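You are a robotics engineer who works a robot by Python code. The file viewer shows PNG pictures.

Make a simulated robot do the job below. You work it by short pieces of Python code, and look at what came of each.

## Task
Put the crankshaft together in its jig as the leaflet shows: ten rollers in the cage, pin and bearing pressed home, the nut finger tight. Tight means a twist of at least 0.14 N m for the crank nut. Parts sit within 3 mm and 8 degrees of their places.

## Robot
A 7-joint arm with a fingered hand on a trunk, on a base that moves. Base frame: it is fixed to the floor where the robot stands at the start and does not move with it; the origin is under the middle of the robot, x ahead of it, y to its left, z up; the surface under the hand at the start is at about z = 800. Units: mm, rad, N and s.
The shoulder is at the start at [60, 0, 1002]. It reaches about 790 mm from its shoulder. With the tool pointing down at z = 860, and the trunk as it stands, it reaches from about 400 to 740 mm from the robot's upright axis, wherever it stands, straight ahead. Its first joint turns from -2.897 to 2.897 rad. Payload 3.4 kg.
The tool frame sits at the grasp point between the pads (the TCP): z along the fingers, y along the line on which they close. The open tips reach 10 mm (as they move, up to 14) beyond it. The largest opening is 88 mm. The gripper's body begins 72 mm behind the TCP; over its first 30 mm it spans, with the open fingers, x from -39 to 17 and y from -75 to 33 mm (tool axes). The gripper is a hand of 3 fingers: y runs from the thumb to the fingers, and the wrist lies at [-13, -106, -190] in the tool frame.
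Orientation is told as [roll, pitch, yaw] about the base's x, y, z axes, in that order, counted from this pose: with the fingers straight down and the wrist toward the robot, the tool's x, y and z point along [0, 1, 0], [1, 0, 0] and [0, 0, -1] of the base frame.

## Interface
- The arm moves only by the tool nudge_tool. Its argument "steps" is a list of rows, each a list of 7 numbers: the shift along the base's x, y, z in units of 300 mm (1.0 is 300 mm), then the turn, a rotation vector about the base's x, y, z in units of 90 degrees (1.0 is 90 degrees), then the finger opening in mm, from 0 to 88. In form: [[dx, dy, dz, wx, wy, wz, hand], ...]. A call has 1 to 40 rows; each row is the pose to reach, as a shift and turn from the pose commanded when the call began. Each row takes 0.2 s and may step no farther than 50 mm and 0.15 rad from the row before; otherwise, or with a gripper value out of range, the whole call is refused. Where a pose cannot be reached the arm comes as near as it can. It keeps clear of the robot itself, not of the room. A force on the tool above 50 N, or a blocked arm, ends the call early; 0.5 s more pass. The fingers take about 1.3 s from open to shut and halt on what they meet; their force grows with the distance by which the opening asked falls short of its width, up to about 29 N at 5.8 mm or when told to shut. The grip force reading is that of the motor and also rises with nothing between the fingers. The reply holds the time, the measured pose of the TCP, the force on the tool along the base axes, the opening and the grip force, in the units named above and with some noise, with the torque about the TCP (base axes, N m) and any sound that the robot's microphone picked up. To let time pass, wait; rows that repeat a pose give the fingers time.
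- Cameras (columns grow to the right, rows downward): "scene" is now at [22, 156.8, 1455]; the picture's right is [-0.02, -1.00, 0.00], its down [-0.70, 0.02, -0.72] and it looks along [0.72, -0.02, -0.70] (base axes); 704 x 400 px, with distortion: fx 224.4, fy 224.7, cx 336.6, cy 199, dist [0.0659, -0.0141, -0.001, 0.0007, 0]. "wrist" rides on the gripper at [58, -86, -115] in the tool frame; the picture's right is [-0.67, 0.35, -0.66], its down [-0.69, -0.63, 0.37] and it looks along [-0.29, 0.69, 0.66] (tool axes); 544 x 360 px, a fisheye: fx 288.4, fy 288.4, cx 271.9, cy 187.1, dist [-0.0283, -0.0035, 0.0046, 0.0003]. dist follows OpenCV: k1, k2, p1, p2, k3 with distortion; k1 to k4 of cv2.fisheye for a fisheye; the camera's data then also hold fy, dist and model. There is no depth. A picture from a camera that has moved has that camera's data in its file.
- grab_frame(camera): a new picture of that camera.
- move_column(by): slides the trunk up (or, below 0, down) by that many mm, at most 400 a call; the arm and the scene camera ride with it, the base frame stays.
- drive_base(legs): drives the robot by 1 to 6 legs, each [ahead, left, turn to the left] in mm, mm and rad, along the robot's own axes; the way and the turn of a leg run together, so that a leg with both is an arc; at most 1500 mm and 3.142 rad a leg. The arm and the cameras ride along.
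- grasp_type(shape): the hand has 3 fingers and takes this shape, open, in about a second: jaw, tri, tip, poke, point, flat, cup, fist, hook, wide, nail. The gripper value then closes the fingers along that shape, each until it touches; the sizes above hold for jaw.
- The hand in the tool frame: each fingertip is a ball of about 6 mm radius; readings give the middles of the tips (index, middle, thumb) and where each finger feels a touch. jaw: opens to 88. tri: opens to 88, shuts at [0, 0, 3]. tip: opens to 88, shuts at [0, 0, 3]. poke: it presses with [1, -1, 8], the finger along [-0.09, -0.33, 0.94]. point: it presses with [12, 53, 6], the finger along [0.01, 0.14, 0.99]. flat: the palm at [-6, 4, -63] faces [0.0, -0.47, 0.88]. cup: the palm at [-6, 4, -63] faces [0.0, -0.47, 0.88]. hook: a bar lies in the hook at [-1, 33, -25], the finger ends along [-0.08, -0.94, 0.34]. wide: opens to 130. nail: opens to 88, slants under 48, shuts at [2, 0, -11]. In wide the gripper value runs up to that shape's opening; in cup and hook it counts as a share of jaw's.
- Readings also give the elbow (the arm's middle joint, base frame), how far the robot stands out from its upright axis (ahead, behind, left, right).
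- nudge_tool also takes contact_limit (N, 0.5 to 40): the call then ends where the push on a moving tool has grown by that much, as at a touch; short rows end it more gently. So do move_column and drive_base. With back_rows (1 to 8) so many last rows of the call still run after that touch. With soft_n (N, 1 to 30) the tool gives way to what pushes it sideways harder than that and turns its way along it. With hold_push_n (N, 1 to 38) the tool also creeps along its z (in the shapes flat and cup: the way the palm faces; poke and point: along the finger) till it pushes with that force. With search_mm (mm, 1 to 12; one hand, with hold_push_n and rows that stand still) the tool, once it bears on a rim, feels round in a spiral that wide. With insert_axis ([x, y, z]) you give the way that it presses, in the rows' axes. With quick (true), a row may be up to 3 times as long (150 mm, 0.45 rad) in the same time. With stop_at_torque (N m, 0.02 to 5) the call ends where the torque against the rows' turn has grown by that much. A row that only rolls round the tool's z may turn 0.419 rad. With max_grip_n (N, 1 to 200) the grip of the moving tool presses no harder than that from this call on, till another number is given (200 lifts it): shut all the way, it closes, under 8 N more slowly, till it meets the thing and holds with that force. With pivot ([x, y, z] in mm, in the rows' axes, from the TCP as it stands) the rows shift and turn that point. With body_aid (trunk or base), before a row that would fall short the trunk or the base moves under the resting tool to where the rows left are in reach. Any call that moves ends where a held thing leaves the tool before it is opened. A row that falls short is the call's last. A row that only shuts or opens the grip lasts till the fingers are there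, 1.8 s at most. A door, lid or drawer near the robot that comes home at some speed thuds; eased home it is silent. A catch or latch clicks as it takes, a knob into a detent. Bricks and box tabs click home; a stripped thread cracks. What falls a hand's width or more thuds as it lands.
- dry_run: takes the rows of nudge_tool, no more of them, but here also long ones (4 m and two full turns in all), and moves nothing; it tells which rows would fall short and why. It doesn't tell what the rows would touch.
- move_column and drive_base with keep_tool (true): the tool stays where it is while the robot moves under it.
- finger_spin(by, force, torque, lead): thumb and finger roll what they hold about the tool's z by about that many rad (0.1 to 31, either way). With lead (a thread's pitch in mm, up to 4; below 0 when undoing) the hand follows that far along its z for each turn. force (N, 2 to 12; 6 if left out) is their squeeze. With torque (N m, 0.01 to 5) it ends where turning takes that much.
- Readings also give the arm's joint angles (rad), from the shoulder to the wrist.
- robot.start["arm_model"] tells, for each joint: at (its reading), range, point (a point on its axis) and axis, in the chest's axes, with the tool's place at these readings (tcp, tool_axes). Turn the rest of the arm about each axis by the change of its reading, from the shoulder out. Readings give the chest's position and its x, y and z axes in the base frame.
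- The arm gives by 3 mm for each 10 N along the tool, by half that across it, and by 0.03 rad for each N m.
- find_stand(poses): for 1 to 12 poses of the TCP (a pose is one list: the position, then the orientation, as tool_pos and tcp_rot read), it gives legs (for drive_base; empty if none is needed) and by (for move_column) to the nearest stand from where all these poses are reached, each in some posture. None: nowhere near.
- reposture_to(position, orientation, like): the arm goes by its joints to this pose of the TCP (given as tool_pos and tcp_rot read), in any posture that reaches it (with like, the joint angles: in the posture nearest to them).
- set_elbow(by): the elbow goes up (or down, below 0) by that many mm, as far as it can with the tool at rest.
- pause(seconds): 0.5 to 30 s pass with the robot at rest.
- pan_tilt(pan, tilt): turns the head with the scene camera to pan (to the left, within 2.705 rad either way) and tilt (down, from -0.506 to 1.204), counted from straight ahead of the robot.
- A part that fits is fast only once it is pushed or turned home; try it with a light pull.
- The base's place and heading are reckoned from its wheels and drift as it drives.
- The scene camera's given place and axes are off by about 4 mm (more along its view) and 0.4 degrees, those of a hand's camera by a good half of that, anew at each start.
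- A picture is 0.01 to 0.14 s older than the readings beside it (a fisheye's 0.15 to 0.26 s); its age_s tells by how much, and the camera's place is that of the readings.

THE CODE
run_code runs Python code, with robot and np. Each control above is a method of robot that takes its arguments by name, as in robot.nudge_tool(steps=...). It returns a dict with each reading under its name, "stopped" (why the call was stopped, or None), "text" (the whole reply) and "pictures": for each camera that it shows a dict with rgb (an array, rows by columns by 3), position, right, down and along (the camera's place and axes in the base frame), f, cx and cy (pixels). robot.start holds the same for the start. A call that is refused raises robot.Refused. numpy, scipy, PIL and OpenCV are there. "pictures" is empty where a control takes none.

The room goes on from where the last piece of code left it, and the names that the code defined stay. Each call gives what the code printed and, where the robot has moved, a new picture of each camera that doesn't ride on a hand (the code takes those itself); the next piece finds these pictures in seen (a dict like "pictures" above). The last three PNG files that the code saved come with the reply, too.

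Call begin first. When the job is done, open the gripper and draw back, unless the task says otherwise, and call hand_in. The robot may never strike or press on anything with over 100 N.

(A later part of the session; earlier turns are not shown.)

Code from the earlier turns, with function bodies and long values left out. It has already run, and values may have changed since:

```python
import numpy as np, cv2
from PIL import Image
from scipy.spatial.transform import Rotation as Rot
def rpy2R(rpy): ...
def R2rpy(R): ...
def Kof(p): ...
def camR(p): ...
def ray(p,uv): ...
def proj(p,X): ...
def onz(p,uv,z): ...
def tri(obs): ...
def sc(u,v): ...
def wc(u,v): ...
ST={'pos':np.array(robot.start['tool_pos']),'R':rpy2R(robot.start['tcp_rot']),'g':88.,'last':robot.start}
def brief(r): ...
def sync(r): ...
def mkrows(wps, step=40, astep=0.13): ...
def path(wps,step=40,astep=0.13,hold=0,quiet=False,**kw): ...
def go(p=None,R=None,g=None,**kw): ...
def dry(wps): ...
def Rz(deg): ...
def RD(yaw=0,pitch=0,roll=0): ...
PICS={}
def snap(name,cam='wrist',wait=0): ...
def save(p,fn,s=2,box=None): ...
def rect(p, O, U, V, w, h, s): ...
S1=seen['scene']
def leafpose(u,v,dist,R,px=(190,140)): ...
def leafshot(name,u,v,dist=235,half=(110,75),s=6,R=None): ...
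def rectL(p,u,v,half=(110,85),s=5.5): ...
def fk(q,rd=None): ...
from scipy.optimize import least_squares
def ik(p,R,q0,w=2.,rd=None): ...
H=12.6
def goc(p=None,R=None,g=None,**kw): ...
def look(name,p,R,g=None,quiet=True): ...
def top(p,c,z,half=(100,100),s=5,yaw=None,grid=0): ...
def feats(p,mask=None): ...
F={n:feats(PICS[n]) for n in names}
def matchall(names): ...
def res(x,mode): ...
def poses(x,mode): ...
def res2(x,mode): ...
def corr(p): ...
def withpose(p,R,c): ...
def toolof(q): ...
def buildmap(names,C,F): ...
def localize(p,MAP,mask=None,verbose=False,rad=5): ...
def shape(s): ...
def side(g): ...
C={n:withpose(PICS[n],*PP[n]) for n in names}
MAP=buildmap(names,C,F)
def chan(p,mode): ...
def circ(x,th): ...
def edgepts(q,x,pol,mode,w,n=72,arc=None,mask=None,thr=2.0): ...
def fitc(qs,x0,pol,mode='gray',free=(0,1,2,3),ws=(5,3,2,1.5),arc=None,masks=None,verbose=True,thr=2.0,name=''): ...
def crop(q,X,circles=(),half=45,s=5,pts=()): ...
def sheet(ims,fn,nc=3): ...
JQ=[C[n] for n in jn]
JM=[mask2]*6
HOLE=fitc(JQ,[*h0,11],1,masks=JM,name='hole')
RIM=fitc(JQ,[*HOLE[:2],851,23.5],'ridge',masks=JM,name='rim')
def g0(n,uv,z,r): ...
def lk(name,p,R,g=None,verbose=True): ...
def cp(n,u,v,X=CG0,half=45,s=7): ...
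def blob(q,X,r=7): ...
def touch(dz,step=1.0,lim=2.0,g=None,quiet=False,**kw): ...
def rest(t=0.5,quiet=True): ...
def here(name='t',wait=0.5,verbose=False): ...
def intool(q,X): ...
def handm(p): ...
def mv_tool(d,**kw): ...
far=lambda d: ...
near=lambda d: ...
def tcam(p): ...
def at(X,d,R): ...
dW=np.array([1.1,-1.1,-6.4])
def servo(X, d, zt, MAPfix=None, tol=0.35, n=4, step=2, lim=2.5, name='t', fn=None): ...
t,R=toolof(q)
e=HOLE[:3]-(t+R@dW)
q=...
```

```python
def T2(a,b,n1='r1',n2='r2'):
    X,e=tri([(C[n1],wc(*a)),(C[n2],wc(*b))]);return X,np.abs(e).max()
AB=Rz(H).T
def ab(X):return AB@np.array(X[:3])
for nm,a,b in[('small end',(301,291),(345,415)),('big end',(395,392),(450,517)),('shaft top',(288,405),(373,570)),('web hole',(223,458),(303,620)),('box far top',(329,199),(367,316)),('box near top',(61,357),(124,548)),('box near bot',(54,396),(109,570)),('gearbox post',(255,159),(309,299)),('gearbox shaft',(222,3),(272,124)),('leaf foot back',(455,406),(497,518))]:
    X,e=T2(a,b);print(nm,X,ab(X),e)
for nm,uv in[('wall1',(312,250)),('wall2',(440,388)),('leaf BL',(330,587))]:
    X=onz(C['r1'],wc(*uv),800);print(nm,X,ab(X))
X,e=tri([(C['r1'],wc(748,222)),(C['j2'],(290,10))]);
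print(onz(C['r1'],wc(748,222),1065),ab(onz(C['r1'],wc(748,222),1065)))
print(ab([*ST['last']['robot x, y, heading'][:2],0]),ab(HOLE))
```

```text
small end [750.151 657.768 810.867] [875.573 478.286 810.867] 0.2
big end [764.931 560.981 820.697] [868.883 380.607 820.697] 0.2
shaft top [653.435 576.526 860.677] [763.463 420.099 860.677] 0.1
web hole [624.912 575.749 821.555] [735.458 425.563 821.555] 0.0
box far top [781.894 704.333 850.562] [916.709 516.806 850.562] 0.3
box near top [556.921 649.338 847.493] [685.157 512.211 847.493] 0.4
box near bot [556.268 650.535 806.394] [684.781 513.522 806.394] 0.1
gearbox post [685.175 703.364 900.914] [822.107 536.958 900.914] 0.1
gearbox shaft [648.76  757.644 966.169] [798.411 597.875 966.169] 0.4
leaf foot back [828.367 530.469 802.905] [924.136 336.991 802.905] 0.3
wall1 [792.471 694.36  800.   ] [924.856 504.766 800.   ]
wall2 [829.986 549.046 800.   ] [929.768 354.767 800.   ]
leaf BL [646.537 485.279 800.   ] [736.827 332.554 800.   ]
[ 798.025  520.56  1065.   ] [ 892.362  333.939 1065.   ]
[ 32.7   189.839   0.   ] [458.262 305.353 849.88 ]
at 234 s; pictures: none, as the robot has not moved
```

```python
goc([520,450,1020],RD(H),quiet=True)
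def repost(tp,R,like,check=True):
    q0=np.array(ST['last']['joint angles']);q1,e=ik(np.array(tp,float),R,like);print('q1',q1,e)
    P=np.array([fk(q0+(q1-q0)*t)[0] for t in np.linspace(0,1,21)]);print('path min',P.min(0),'max',P.max(0),'a max',max(ab(x)[0] for x in P))
    if check:return
    r=robot.reposture_to(position=[float(x) for x in tp],orientation=[float(x) for x in R2rpy(R)],like=[float(x) for x in q1]);brief(r);sync(r);print(r['joint angles']);return r
print(ST['last']['joint angles'])
repost([480,400,1080],RD(H),[-0.2,0.1,0,1.6,0,0.8,0])
r=dry([([480,400,1080],RD(H),None)])
S2=PICS['s2']
print(tri([(S2,(354.3,217.3)),(S1,(321.5,341))]))
```

```text
[2.012, -0.545, 1.99, 1.473, 0.531, 0.796, -0.052]
q1 [-0.241  0.07  -0.004  1.571 -0.179  0.874  0.301] 0.01849565227928208
path min [ 455.637  398.14  1016.82 ] max [ 519.182  459.66  1191.188] a max 605.0213855773985
every row is in reach
fingertips at the last pose, as now bent (base frame): [[508.0, 406.0, 1091.0], [478.0, 392.0, 1121.0], [451.0, 394.0, 1092.0]]
(array([161.49 , 182.875, 889.772]), [array([-0.8, -1.1]), array([1.3, 1.1])])
at 236 s; pictures: scene
```

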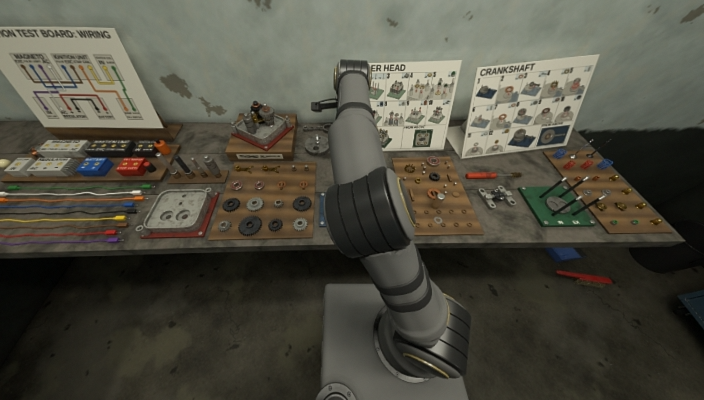

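```python
repost([480,400,1080],RD(H),[-0.2,0.1,0,1.6,0,0.8,0],check=False)
r=dry([([330,520,1000],RD(H+20,20),None),([200,600,900],RD(H-20,20),None)])
r=dry([([330,520,1000],RD(H+20,20),None),([150,640,900],RD(H-40,0),None)])
```

```text
q1 [-0.241  0.07  -0.004  1.571 -0.179  0.874  0.301] 0.01849565227928208
path min [ 455.637  398.14  1016.82 ] max [ 519.182  459.66  1191.188] a max 605.0213855773985
stopped=None | clock=239.5 | tool_pos=[477.8, 400.1, 1080.6] | tcp_rot=[0.002, 0.001, 0.22] | ft_force=[0.6, -0.4, 0.3] | ft_torque=[0.04, -0.03, 0.0] | finger_gap=47.1 | grip_force=0.0 
[-0.075, 0.075, 0.168, 1.573, -0.197, 0.873, 0.309]
every row is in reach
fingertips at the last pose, as now bent (base frame): [[233.0, 596.0, 899.0], [212.0, 591.0, 938.0], [179.0, 603.0, 920.0]]
every row is in reach
fingertips at the last pose, as now bent (base frame): [[178.0, 627.0, 909.0], [146.0, 634.0, 939.0], [126.0, 653.0, 910.0]]
at 239 s; pictures: scene
```

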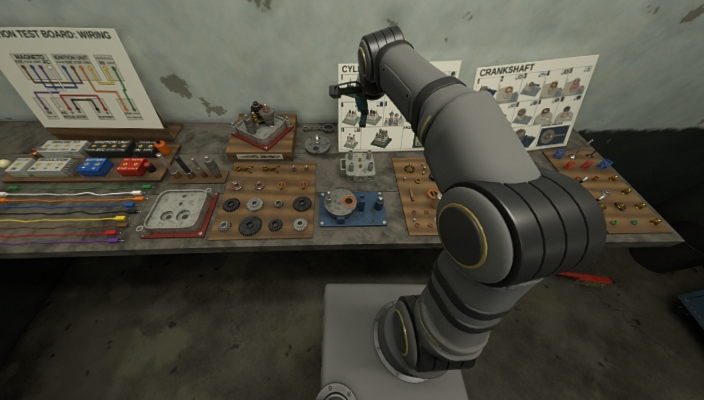

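```python
r=path([([330,520,1020],RD(H+10,20),None),([200,600,920],RD(H-20,25),None)])
rest();p=snap('u1');save(p,'w1.png')
r=goc([150,640,900],RD(H-50,0))
rest();p=snap('u2');save(p,'w2.png')
```

```text
stopped=None | clock=242.5 | tool_pos=[199.8, 598.3, 921.3] | tcp_rot=[-0.005, 0.429, -0.129] | ft_force=[1.3, 0.1, 0.5] | ft_torque=[-0.05, -0.01, -0.03] | finger_gap=47.1 | grip_force=0.0 {"joints allow a turn about the tool's z of": [1.222, -3.84]}
stopped=None | clock=244.8 | tool_pos=[150.5, 640.2, 899.6] | tcp_rot=[-0.001, -0.003, -0.653] | ft_force=[0.8, -0.7, -0.2] | ft_torque=[0.02, 0.0, 0.0] | finger_gap=47.1 | grip_force=0.2 {"joints allow a turn about the tool's z of": [0.873, -1.745]}
at 245 s; pictures: scene, w1.png, w2.png
```

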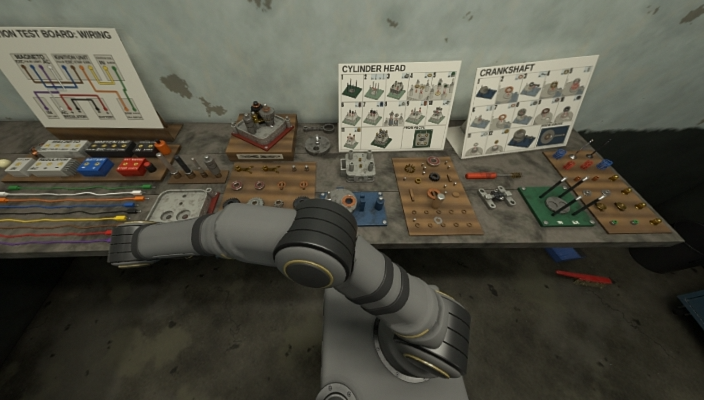

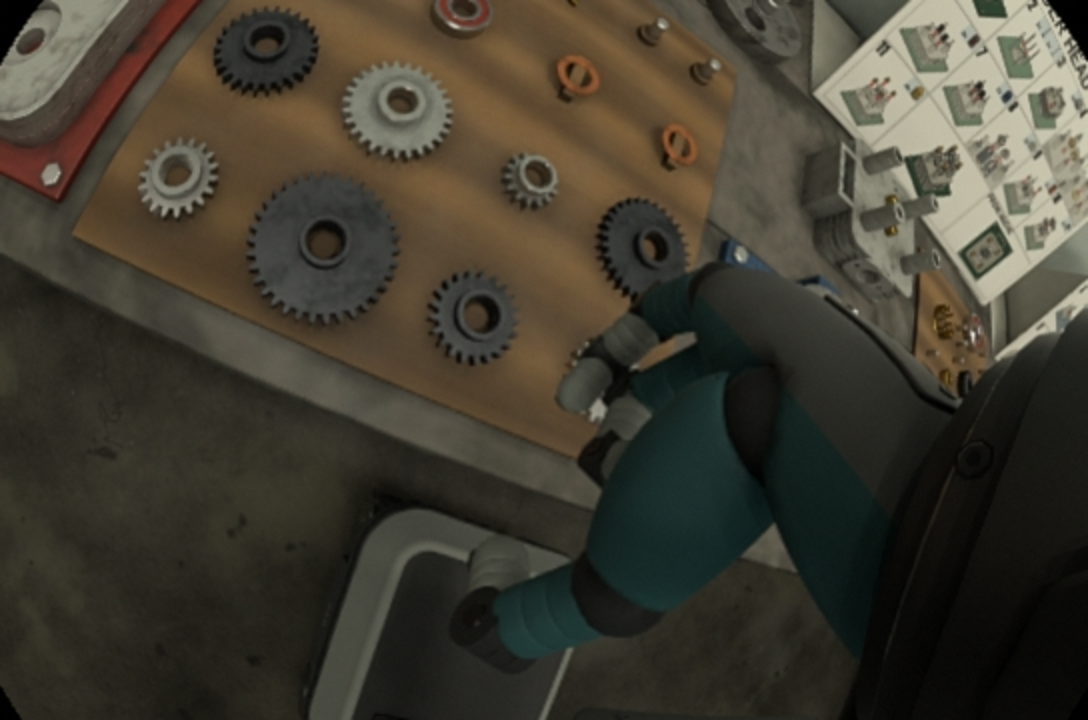

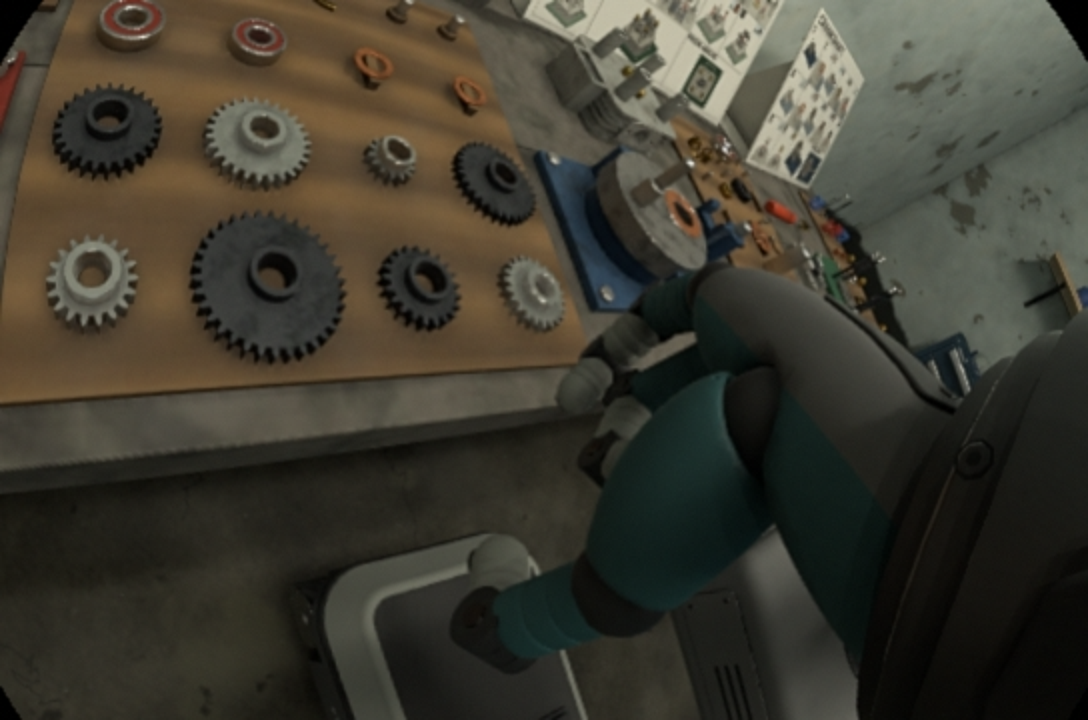

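```python
Sc=seen['scene'];u2=corr(PICS['u2'])
for z in(700,740,780,820,850):
    print(z,ab(onz(Sc,(325,283.5),z)),ab(onz(Sc,(322,350),z)),ab(onz(u2,wc(765,635),z)),ab(onz(u2,wc(750,560),z)),ab(onz(u2,wc(775,530),z)))
print('edge',[ab(onz(u2,wc(*uv),800)) for uv in[(0,470),(540,414)]],[ab(onz(Sc,uv,800)) for uv in[(430,244),(600,243)]])
save(PICS['u2'],'w1.png',5,(300,230,480,360))
```

```text
700 [248.716 384.231 700.   ] [ 78.158 387.898 700.   ] [ 61.791 132.382 700.   ] [151.054 118.44  700.   ] [162.81   32.068 700.   ]
740 [237.846 382.359 740.   ] [ 76.487 385.828 740.   ] [ 89.013 204.274 740.   ] [166.855 192.115 740.   ] [177.107 116.794 740.   ]
780 [226.976 380.488 780.   ] [ 74.816 383.759 780.   ] [116.234 276.165 780.   ] [182.656 265.79  780.   ] [191.404 201.519 780.   ]
820 [216.105 378.616 820.   ] [ 73.146 381.689 820.   ] [143.456 348.056 820.   ] [198.457 339.465 820.   ] [205.701 286.245 820.   ]
850 [207.953 377.212 850.   ] [ 71.893 380.137 850.   ] [163.872 401.975 850.   ] [210.308 394.722 850.   ] [216.424 349.79  850.   ]
edge [array([326.51, 733.71, 800.  ]), array([327.038, 474.115, 800.   ])] [array([337.42 ,  62.708, 800.   ]), array([ 343.907, -424.37 ,  800.   ])]
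at 245 s; pictures: w1.png
```

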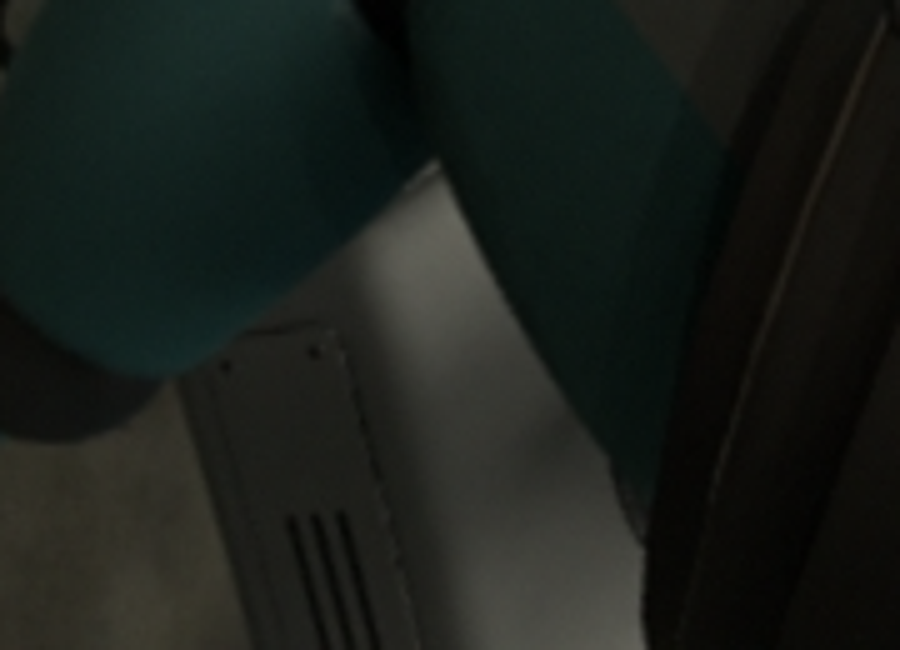

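```python
r=path([([200,600,960],RD(H-20,10),None),([330,520,1020],RD(H+10,10),None),([450,400,1000],RD(H),None)],quiet=True)
print(ST['last']['joint angles'])
PEG=fitc(JQ,[403.7,300.8,864,4.5],-1,'R',masks=JM,name='peg top',thr=6)
PSH=fitc(JQ,[403.7,300.8,853,12],0,'gray',masks=JM,name='peg shoulder',thr=1,arc=lambda d:abs(d)<100,ws=(3,2,1.5))
PST=fitc(JQ,[365.9,458.5,869,7],'ridge','gray',masks=JM,name='post collar',thr=10,arc=lambda d:abs(d)<110)
JU=(np.array([403.7,300.8])-HOLE[:2]);print(np.linalg.norm(JU));JU/=np.linalg.norm(JU);JY=np.degrees(np.arctan2(JU[1],JU[0]))+90;print('jig yaw',JY)
def jtop(q,z,c=None,half=(75,25),s=9):
    c=HOLE[:2]+JU*50 if c is None else c
    return top(q,c,z,half,s,yaw=JY)
Image.fromarray(np.vstack([jtop(C['j6'],862),jtop(C['j2'],862),jtop(C['j3'],862)])).save('w1.png')
sheet([crop(q,PEG,[PEG,PSH],half=30,s=6) for q in JQ[:2]+JQ[3:]]+[crop(q,PST+[0,0,12,0],[PST,[*PST[:2],897,5],[*PST[:2],850,7]],half=30,s=6) for q in JQ[:3]+JQ[3:5]],'w2.png',5)
```

```text
[-0.276, 0.01, -0.002, 1.908, -0.283, 0.614, 0.445]
peg top [403.507 300.829 865.361   4.742] n 344 med 0.19
peg shoulder [403.797 300.824 849.107  11.817] n 165 med 0.14
post collar [365.839 458.648 868.794   6.151] n 245 med 0.24
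99.87034150859473
jig yaw 13.364635859382687
at 249 s; pictures: scene, w1.png, w2.png
```

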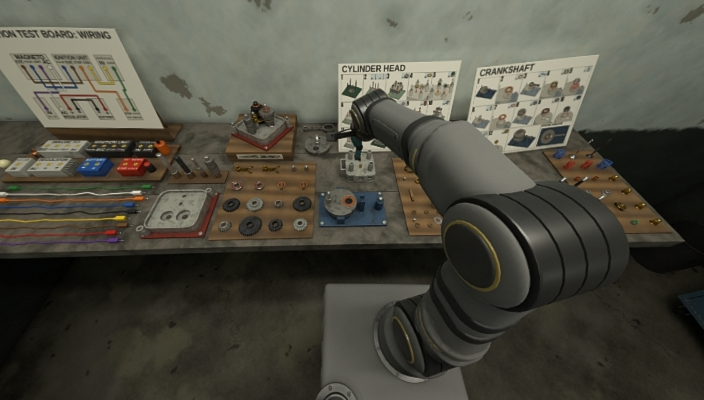

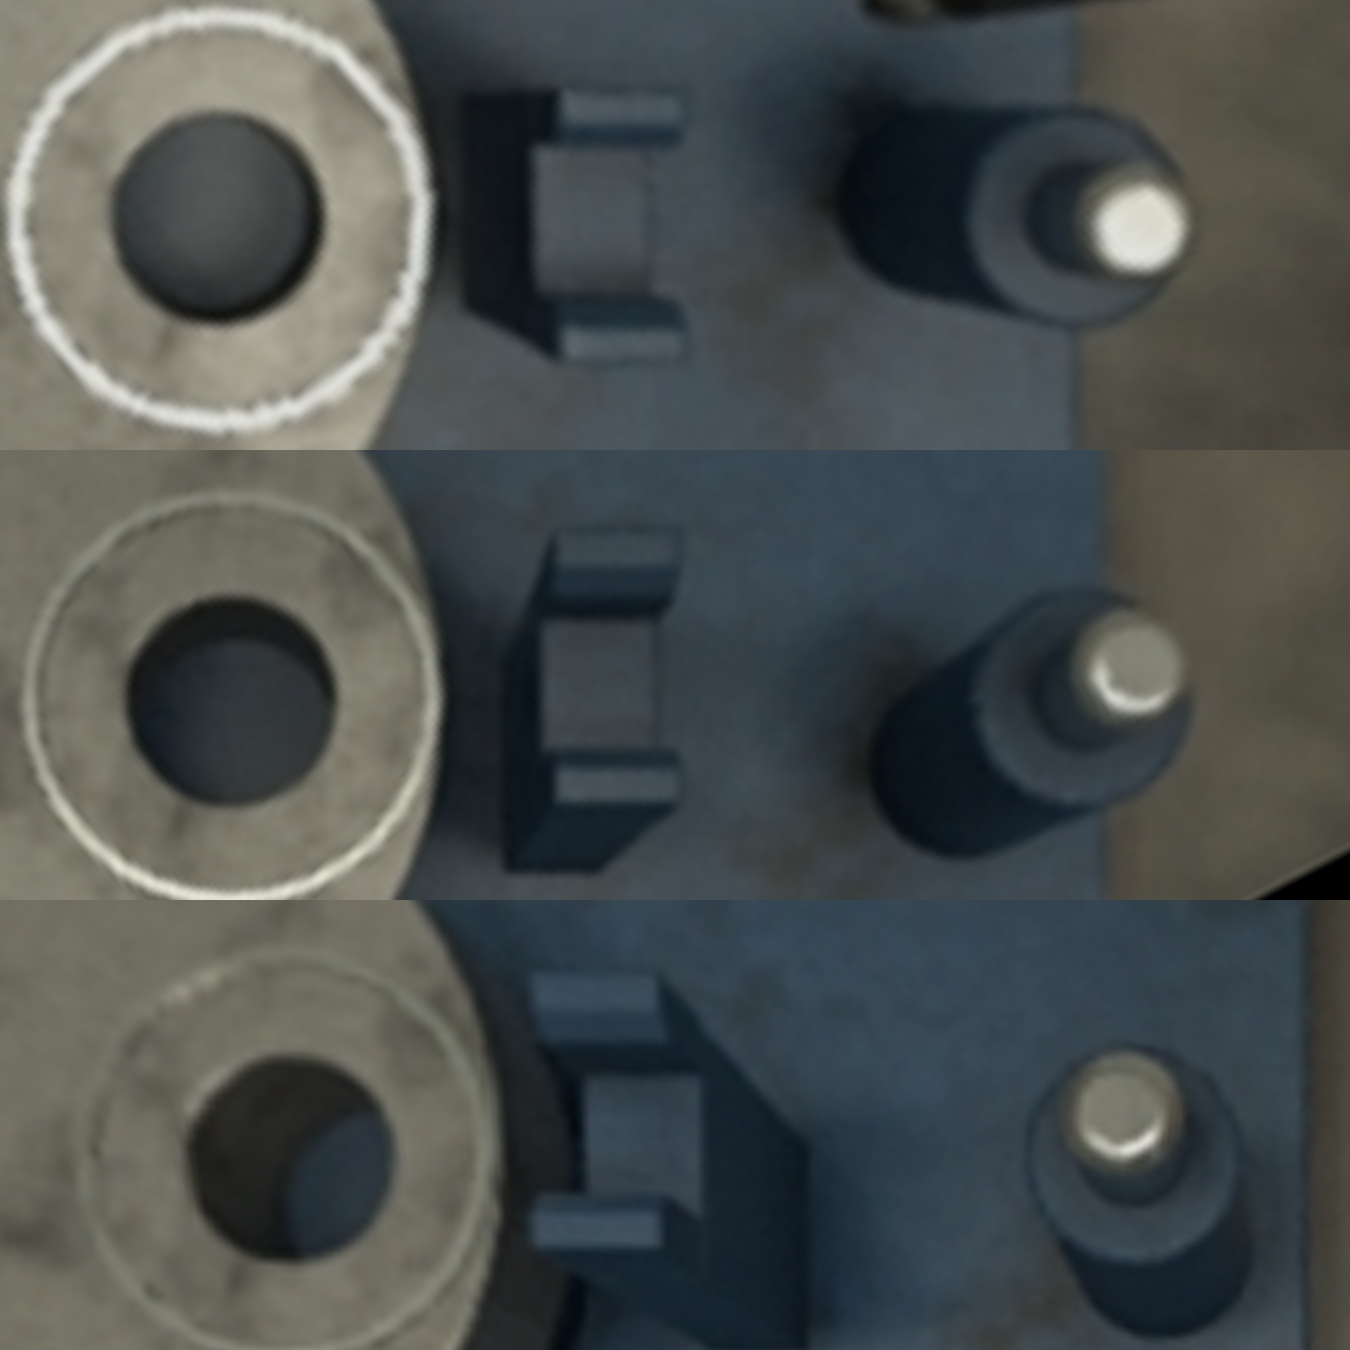

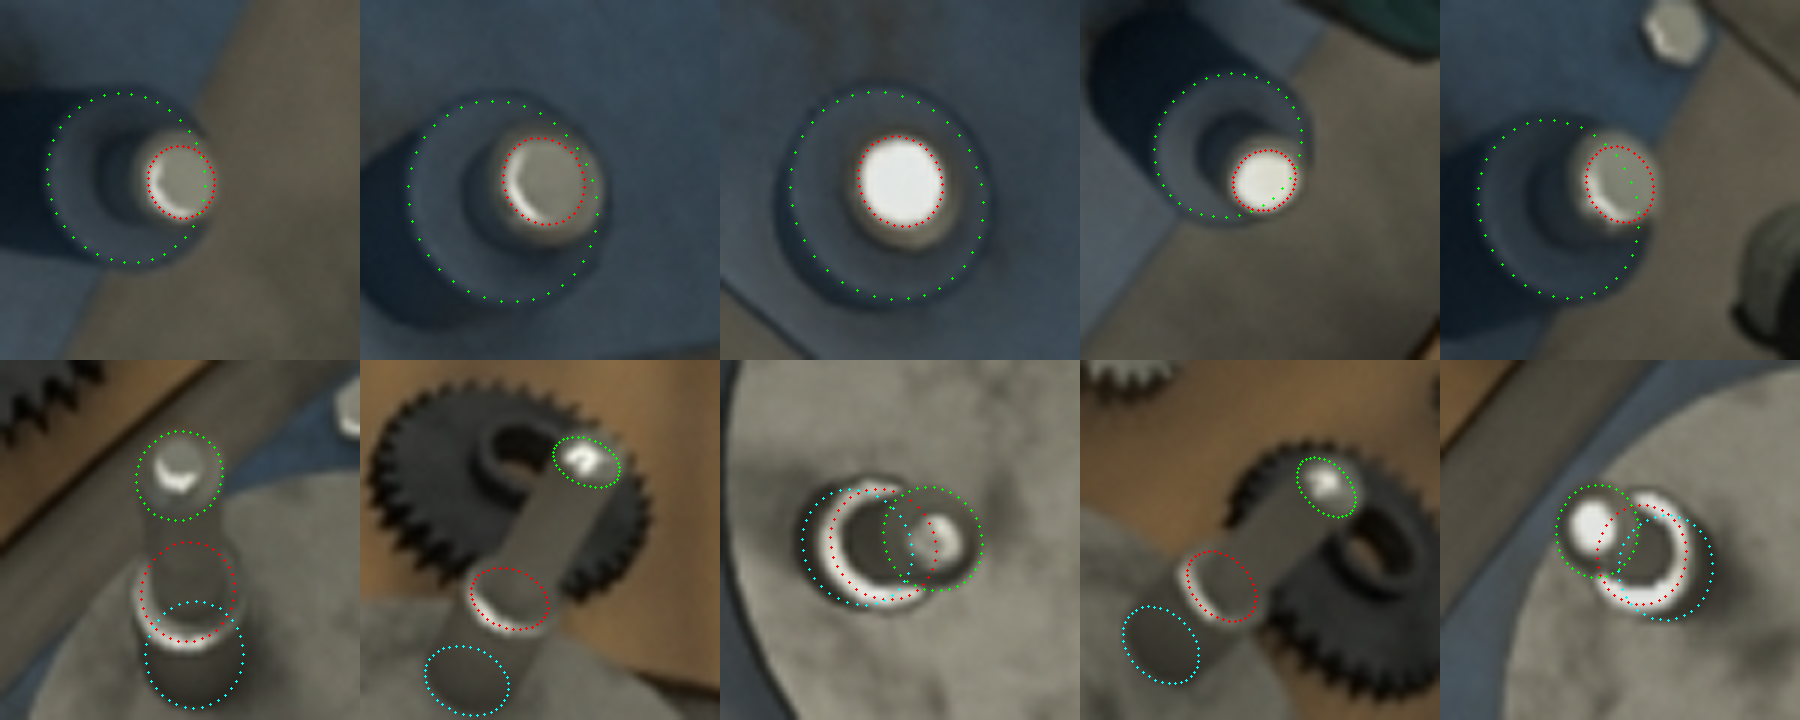

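```python
def basepos():
    x,y,h=ST['last']['robot x, y, heading'];return np.r_[ab([x,y,0])[:2],np.degrees(h)]
def drive(legs,**kw):
    r=robot.drive_base(legs=[[float(x) for x in l] for l in legs],**kw);brief(r);sync(r);print('base a,b,h',basepos());return r
goc(Rz(H)@[540,250,1020],RD(H),quiet=True)
drive([[0,200,0]]);drive([[70,0,0]])
rest();Sc=snap('s3','scene');save(Sc,'w1.png',4,(220,130,520,330))
```

```text
stopped=None | clock=252.0 | tool_pos=[431.4, 553.6, 1017.3] | tcp_rot=[-0.003, 0.0, 0.219] | ft_force=[0.5, -0.2, -0.2] | ft_torque=[0.01, 0.0, 0.03] | finger_gap=47.1 | grip_force=0.1 
base a,b,h [ 32.319 389.838  11.86 ]
stopped=None | clock=253.1 | tool_pos=[499.3, 567.9, 1019.5] | tcp_rot=[-0.003, 0.0, 0.221] | ft_force=[-0.1, 1.0, 0.1] | ft_torque=[0.05, 0.0, 0.0] | finger_gap=47.1 | grip_force=0.1 
base a,b,h [103.534 387.548  12.089]
at 254 s; pictures: scene, w1.png
```

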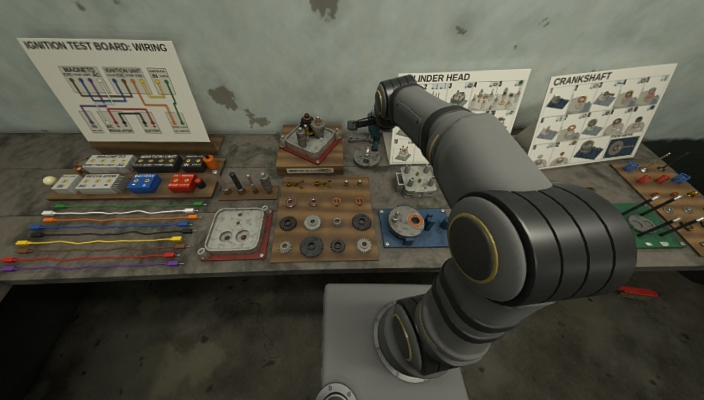

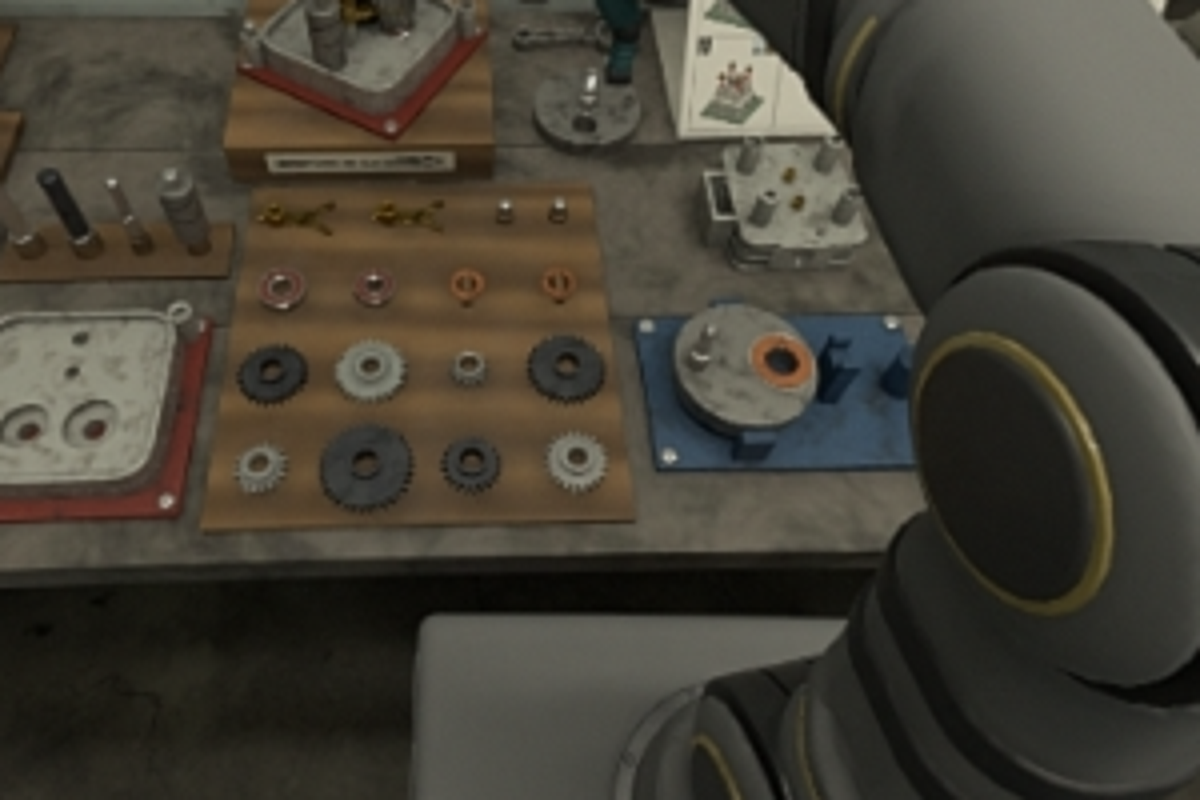

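```python
OFF={'R':np.eye(3),'t':np.zeros(3)}
def tomap(p):return OFF['R']@np.array(p,float)+OFF['t']
def torep(p):return OFF['R'].T@(np.array(p,float)-OFF['t'])
def sync(r):
    ST['pos']=tomap(r['tool_pos']);ST['R']=OFF['R']@rpy2R(r['tcp_rot']);ST['last']=r
_mk0=mkrows if '_mk0' not in globals() else _mk0
def mkrows(wps,step=40,astep=0.13):
    rows,p,R,g=_mk0(wps,step,astep)
    rows=[list(OFF['R'].T@np.array(x[:3]))+list(OFF['R'].T@np.array(x[3:6]))+[x[6]] for x in rows]
    return rows,p,R,g
def goc(p=None,R=None,g=None,**kw):
    r=go(p,R,g,**kw)
    if np.linalg.norm(tomap(r['tool_pos'])-ST['pos'])>6:
        print('!! far from the aim',ST['pos'],tomap(r['tool_pos']),r.get('out of reach, approached as far as the arm can'));sync(r)
    return r
_corr0=corr if '_corr0' not in globals() else _corr0
def corr(p):
    q=_corr0(p);o=p.get('OFF',OFF);return withpose(q,o['R']@camR(q),o['R']@q['position']+o['t'])
from scipy.spatial import cKDTree
def localize(p,MAP,mask=None,verbose=False,rad=5,prior=1.0,q0=None):
    q=corr(p) if q0 is None else q0
    if 'ft' not in p:p['ft']=feats(p,mask if mask is not None else np.zeros((360,544),np.uint8))
    uv,d,sz=p['ft']
    kd=cKDTree(proj(q,MAP[0]));A=[];B=[]
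    for i,l in enumerate(kd.query_ball_point(uv,rad)):
        if not l:continue
        dd=np.linalg.norm(MAP[1][l]-d[i],axis=1);j=np.argmin(dd)
        if dd[j]<(230 if rad<8 else 190):A.append(uv[i]);B.append(MAP[0][l[j]])
    if len(A)<4:q['nloc']=0;return q
    A=np.array(A);B=np.array(B);R=camR(q);c=q['position']
    def mk(x):return withpose(q,Rot.from_rotvec(x[:3]/1000).as_matrix()@R,c+x[3:])
    def f(x):return np.r_[(proj(mk(x),B)-A).ravel(),x[:3]/2*0.25*[1,1,prior],x[3:]/1*0.25*[prior,prior,1]]
    s=least_squares(f,np.zeros(6),loss='soft_l1',f_scale=0.5);s=least_squares(f,s.x,loss='cauchy',f_scale=0.3)
    if verbose:print('loc',len(A),s.x,round(float(np.median(np.abs(s.fun))),2))
    o=mk(s.x);o['nloc']=len(A);return o
def reoff(n=1):
    rest();p=snap('t');q=localize(p,MAP,rad=25,prior=0.02,verbose=True);q=localize(p,MAP,rad=4,prior=0.05,verbose=True,q0=q)
    t,R=toolof(q);t0,R0_=toolof(_corr0(p))
    yaw=Rot.from_matrix(R@R0_.T).as_rotvec()[2];Rn=Rz(np.degrees(yaw));tn=t-Rn@t0;tn[2]=0
    prep=torep(ST['pos']);Rrep=OFF['R'].T@ST['R']
    OFF['R']=Rn;OFF['t']=tn;ST['pos']=tomap(prep);ST['R']=Rn@Rrep
    print('OFF yaw mrad',round(yaw*1000,1),'shift at tool',t-t0);return q
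def basepos():
    x,y,h=ST['last']['robot x, y, heading'];return np.r_[ab(tomap([x,y,0]))[:2],np.degrees(h+Rot.from_matrix(OFF['R']).as_rotvec()[2])]
def A2W(a,b,z):return Rz(H)@np.array([a,b,z],float)
goc(A2W(600,340,970),RD(H),quiet=True)
q=reoff();print(basepos())
print('plate',ab(tomap(onz(Sc,(370,284),840))),'edge',ab(tomap(onz(Sc,(370,268.3),800))))
for da in(0,20):
  for pitch in(0,-5,-8,-12):
    rd=dict(ST['last']);rd['chest position']=np.array(rd['chest position'])+A2W(da,0,0)
    qq,e=ik(torep(A2W(873,448,812)),RD(H,pitch),[0,1,0,0.8,0,0.7,0],w=0.5,rd=rd);print(da,pitch,qq,round(e,1))
```

```text
loc 200 [-1.45  -1.368  0.302 -0.214 -2.076 -0.165] 0.26
loc 261 [-0.592  0.597 -1.038  0.109  0.394  0.194] 0.27
OFF yaw mrad -0.7 shift at tool [-0.044 -1.986  0.179]
[102.995 386.008  12.047]
plate [279.976 457.192 840.   ] edge [333.637 446.984 800.   ]
0 0 [-0.093  1.455 -0.009  0.241 -0.067  0.73   0.123] 21.9
0 -5 [-0.1    1.465 -0.041  0.241 -0.046  0.672  0.129] 10.4
0 -8 [-0.103  1.472 -0.056  0.241 -0.04   0.635  0.135] 3.7
0 -12 [-0.123  1.323 -0.089  0.544 -0.031  0.425  0.154] 0.0
20 0 [-0.099  1.445 -0.032  0.241 -0.039  0.788  0.116] 7.2
20 -5 [-0.114  1.299 -0.059  0.533 -0.032  0.58   0.131] 0.0
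20 -8 [-0.129  1.22  -0.082  0.702 -0.025  0.439  0.142] 0.0
20 -12 [-0.154  1.158 -0.119  0.852 -0.005  0.284  0.15 ] 0.0
at 255 s; pictures: scene
```

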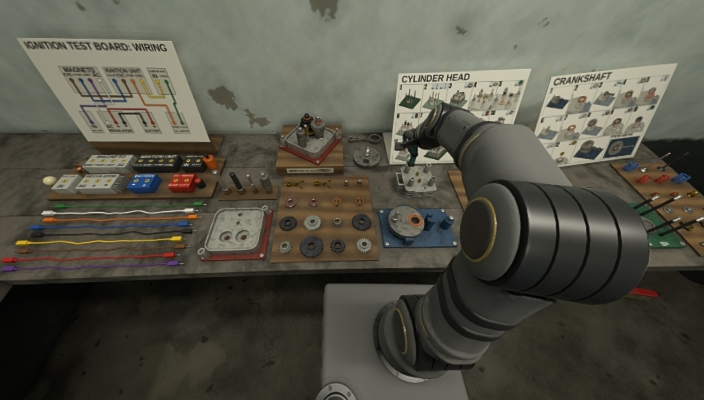

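```python
drive([[28,0,0]],contact_limit=10)
q=reoff();print(basepos())
shape('tri');go(g=40,quiet=True)
lk('r3',A2W(770,420,960),RD(H,-5));print(ST['last']['joint angles'])
lk('r4',A2W(840,420,930),RD(H,-5));print(ST['last']['joint angles'])
lk('r5',A2W(800,425,940),RD(H,12));print(ST['last']['joint angles'])
save(C['r3'],'w1.png');save(C['r4'],'w2.png');save(C['r5'],'w3.png')
```

```text
stopped=None | clock=256.4 | tool_pos=[539.2, 469.4, 970.1] | tcp_rot=[-0.003, 0.001, 0.221] | ft_force=[0.6, -1.0, 0.3] | ft_torque=[0.0, -0.01, -0.01] | finger_gap=47.1 | grip_force=0.1 
base a,b,h [131.106 384.314  12.105]
loc 174 [-0.375 -0.821  1.057  0.14  -0.542  0.139] 0.25
loc 224 [ 0.092 -0.521 -0.225 -0.059  0.06  -0.175] 0.25
OFF yaw mrad 0.1 shift at tool [ 0.225 -2.439  0.104]
[131.134 383.441  12.152]
loc 45 [-1.511  0.018  1.348 -0.483 -0.735  0.094] 0.54
[-0.194, 0.501, -0.19, 1.431, 0.117, 0.483, -0.028]
[-0.131, 0.838, -0.164, 0.981, 0.145, 0.597, -0.026]
loc 10 [-0.885 -0.727  0.4   -0.153 -0.702 -1.864] 0.45
[-0.113, 0.965, -0.168, 0.637, 0.133, 1.107, 0.009]
at 265 s; pictures: scene, w1.png, w2.png, w3.png
```

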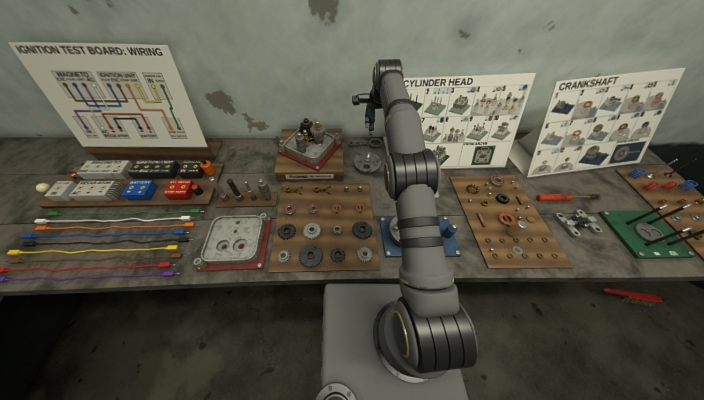

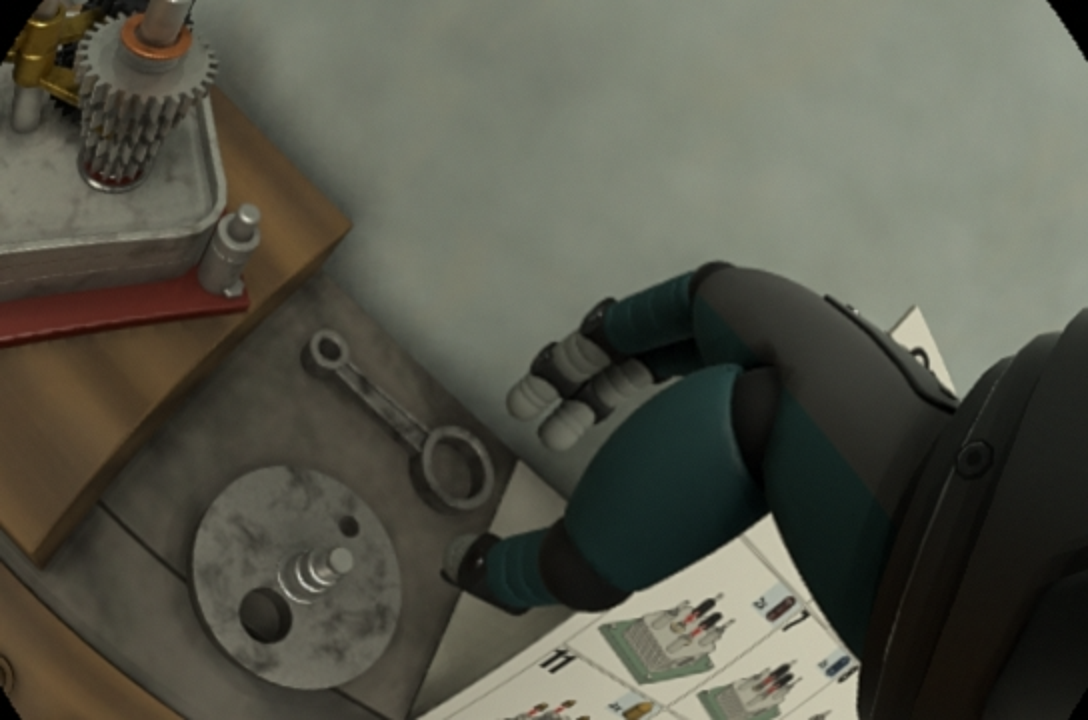

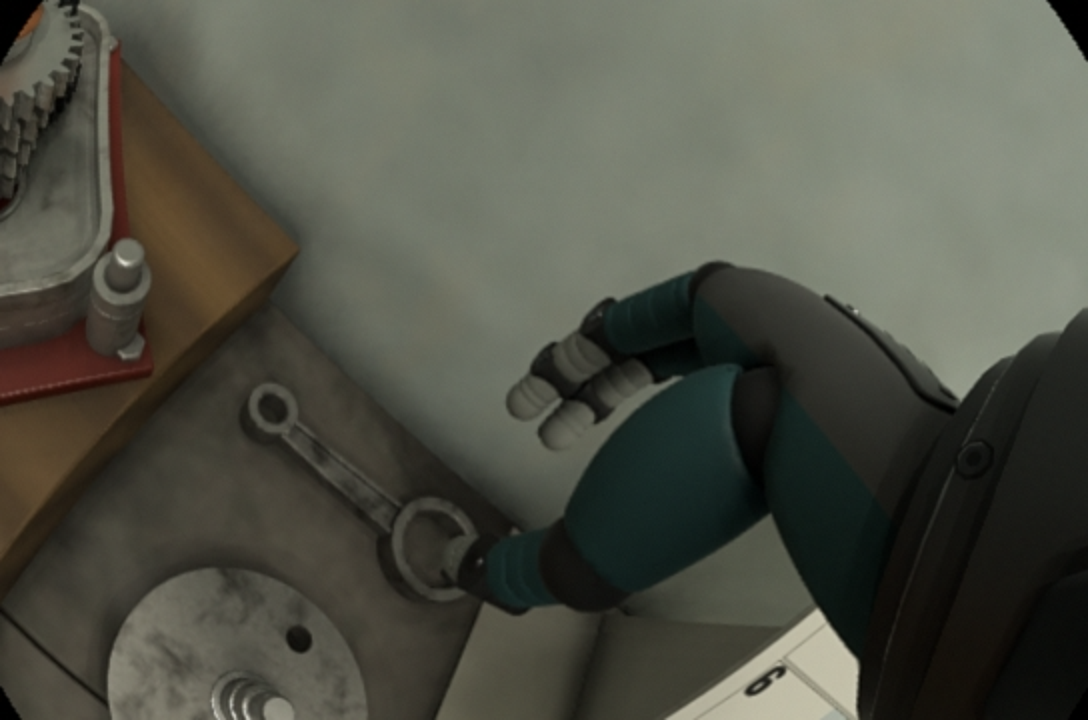

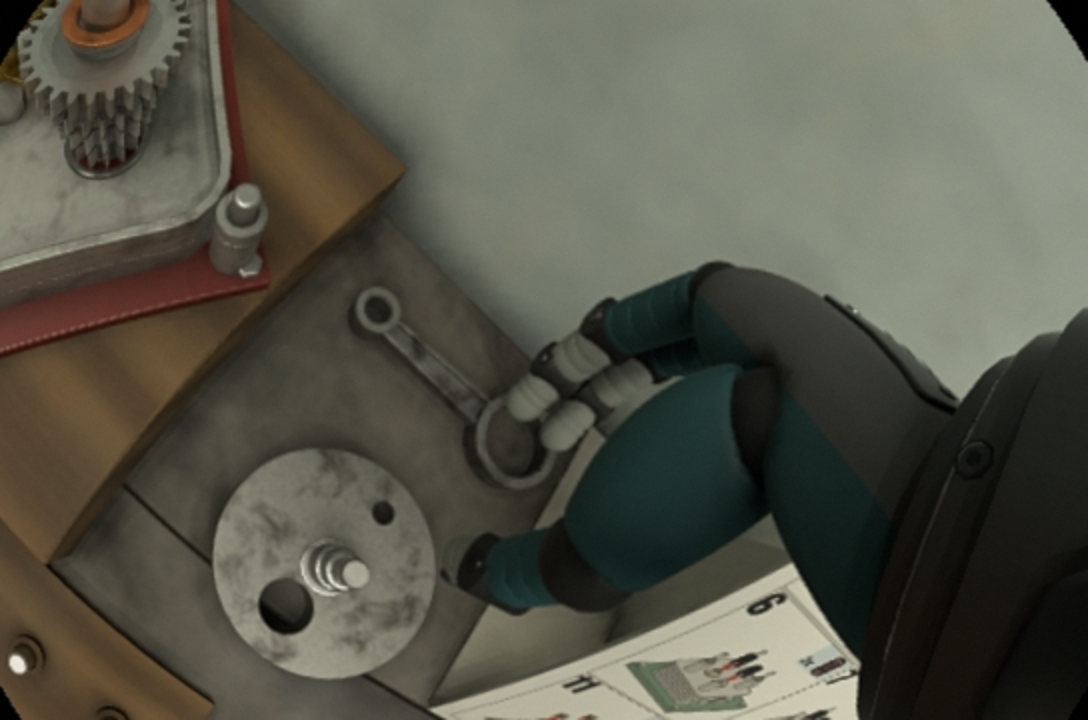

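```python
FULLMASK=np.zeros((360,544),np.uint8)
cv2.fillPoly(FULLMASK,[np.array([(195,300),(215,262),(245,235),(248,185),(295,140),(355,125),(480,175),(544,145),(544,360),(420,360),(378,268),(300,315),(215,345)])],1)
def localBA(new,anch,masks=FULLMASK):
    for n in new:
        F[n]=feats(PICS[n],masks)
    Q={n:corr(PICS[n]) if n not in C else C[n] for n in new+anch};Ms=[]
    al=new+anch
    for i,a in enumerate(new):
        for b in al[i+1:]:
            ms=[m for m,n in cv2.BFMatcher().knnMatch(F[a][1],F[b][1],k=2) if m.distance<0.72*n.distance and F[a][2][m.queryIdx]<8]
            if len(ms)<3:continue
            da=ray(Q[a],F[a][0][[m.queryIdx for m in ms]]);db=ray(Q[b],F[b][0][[m.trainIdx for m in ms]]);t=Q[b]['position']-Q[a]['position']
            n=np.cross(t,da);n/=np.linalg.norm(n,axis=1)[:,None];ok=np.abs((n*db).sum(1)*288)<5
            if ok.sum()>2:Ms.append((a,b,da[ok]@camR(Q[a]),db[ok]@camR(Q[b])))
    print([(a,b,len(x)) for a,b,x,y in Ms])
    def P_(x):
        P={n:(camR(Q[n]),Q[n]['position']) for n in anch}
        for i,n in enumerate(new):P[n]=(Rot.from_rotvec(x[6*i:6*i+3]/1000).as_matrix()@camR(Q[n]),Q[n]['position']+x[6*i+3:6*i+6])
        return P
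    def f(x):
        P=P_(x);out=[]
        for a,b,xa,xb in Ms:
            da=xa@P[a][0].T;db=xb@P[b][0].T;t=P[b][1]-P[a][1];na=np.cross(t,da);nb=np.cross(t,db)
            e=(na*db).sum(1)/np.sqrt((na**2).sum(1)+(nb**2).sum(1))*288
            out.append(np.sign(e)*np.sqrt(np.log1p((e/0.3)**2)))
        return np.r_[np.concatenate(out),(x.reshape(-1,6)/[2,2,2,.8,.8,.8]).ravel()]
    s=least_squares(f,np.zeros(6*len(new)),max_nfev=30);P=P_(s.x);print(s.x.reshape(-1,6))
    for n in new:C[n]=withpose(Q[n],*P[n])
rn=['r1','r2','r3','r4','r5']
localBA(rn,['j1','j2','j4'])
RQ=[C[n] for n in rn]
X,e=tri([(C['r3'],wc(328,349)),(C['r4'],wc(273,408)),(C['r5'],wc(378,308)),(C['r1'],wc(301,291))]);print(X,e)
SEi=fitc(RQ,[*X,7],1,name='small i',thr=3);SEo=fitc(RQ,[*SEi[:3],11.5],-1,name='small o',thr=3)
X,e=tri([(C['r3'],wc(457,467)),(C['r2'],wc(450,517)),(C['r1'],wc(395,392))]);print(X,e)
BEi=fitc(RQ[:3],[*X,19.5],1,name='big i',thr=3);BEo=fitc(RQ[:3],[*BEi[:3],24],-1,name='big o',thr=3)
X,e=tri([(C['r3'],wc(265,614)),(C['r5'],wc(286,605)),(C['r1'],wc(223,458))]);UH=fitc(RQ,[*X,12.4],1,name='web pin hole')
X,e=tri([(C['r3'],wc(349,525)),(C['r5'],wc(383,512)),(C['r4'],wc(299,638))]);UG=fitc(RQ[2:],[*X,5.5],1,name='web guide hole')
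X,e=tri([(C['r3'],wc(341,560)),(C['r5'],wc(355,573)),(C['r4'],wc(279,710))]);UT=fitc(RQ,[*X,5.5],-1,name='shaft top')
UW=fitc(RQ,[*UT[:2],UH[2],51.3],-1,name='web outer')
print(np.linalg.norm(SEi[:2]-BEi[:2]),np.linalg.norm(UH[:2]-UG[:2]),np.linalg.norm(UH[:2]-UW[:2]),np.linalg.norm(HOLE[:2]-PST[:2]))
mid=(SEi+BEi)/2
sheet([crop(C[n],mid,[SEi,SEo,BEi,BEo],half=70,s=5) for n in('r3','r4')]+[crop(C[n],UW,[UH,UG,UT,UW],half=70,s=5) for n in('r3','r5')],'w1.png',2)
```

```text
[('r1', 'r2', 127), ('r1', 'r3', 81), ('r1', 'r4', 12), ('r1', 'r5', 38), ('r1', 'j1', 19), ('r1', 'j2', 14), ('r1', 'j4', 98), ('r2', 'r3', 166), ('r2', 'r4', 19), ('r2', 'r5', 39), ('r2', 'j1', 15), ('r2', 'j2', 18), ('r2', 'j4', 17), ('r3', 'r4', 59), ('r3', 'r5', 116), ('r3', 'j1', 18), ('r3', 'j2', 8), ('r3', 'j4', 12), ('r4', 'r5', 82), ('r5', 'j1', 3), ('r5', 'j2', 6)]
[[-1.744 -0.648 -3.063  0.446  0.613 -0.931]
 [ 3.103  0.036 -0.209 -0.391 -0.599  0.699]
 [-0.289 -1.501 -1.03  -0.46   0.645  0.072]
 [-2.125 -1.195  1.132 -0.825 -0.579 -0.414]
 [-0.388  0.651  1.237 -0.173  0.474  1.662]]
[752.079 657.536 808.851] [array([-0.2,  0.4]), array([-0. , -0.3]), array([0.1, 0. ]), array([ 0.1, -0.1])]
small i [747.675 656.22  815.925   7.051] n 360 med 0.13
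small o [748.385 656.382 815.343  11.752] n 359 med 0.24
[768.89  560.524 817.141] [array([-0.2,  0.2]), array([-0.3,  0.1]), array([ 0.4, -0.2])]
big i [771.631 559.614 814.974  19.424] n 214 med 0.13
big o [772.567 559.489 814.902  25.385] n 216 med 0.24
web pin hole [625.97  575.567 819.574  12.347] n 278 med 0.12
web guide hole [688.284 578.764 820.251   5.403] n 216 med 0.12
shaft top [652.643 577.053 863.239   4.816] n 324 med 0.13
web outer [652.815 576.775 819.407  51.613] n 317 med 0.12
99.53237779814606 62.39556179206072 26.872317389981244 62.45558688747359
at 265 s; pictures: w1.png
```

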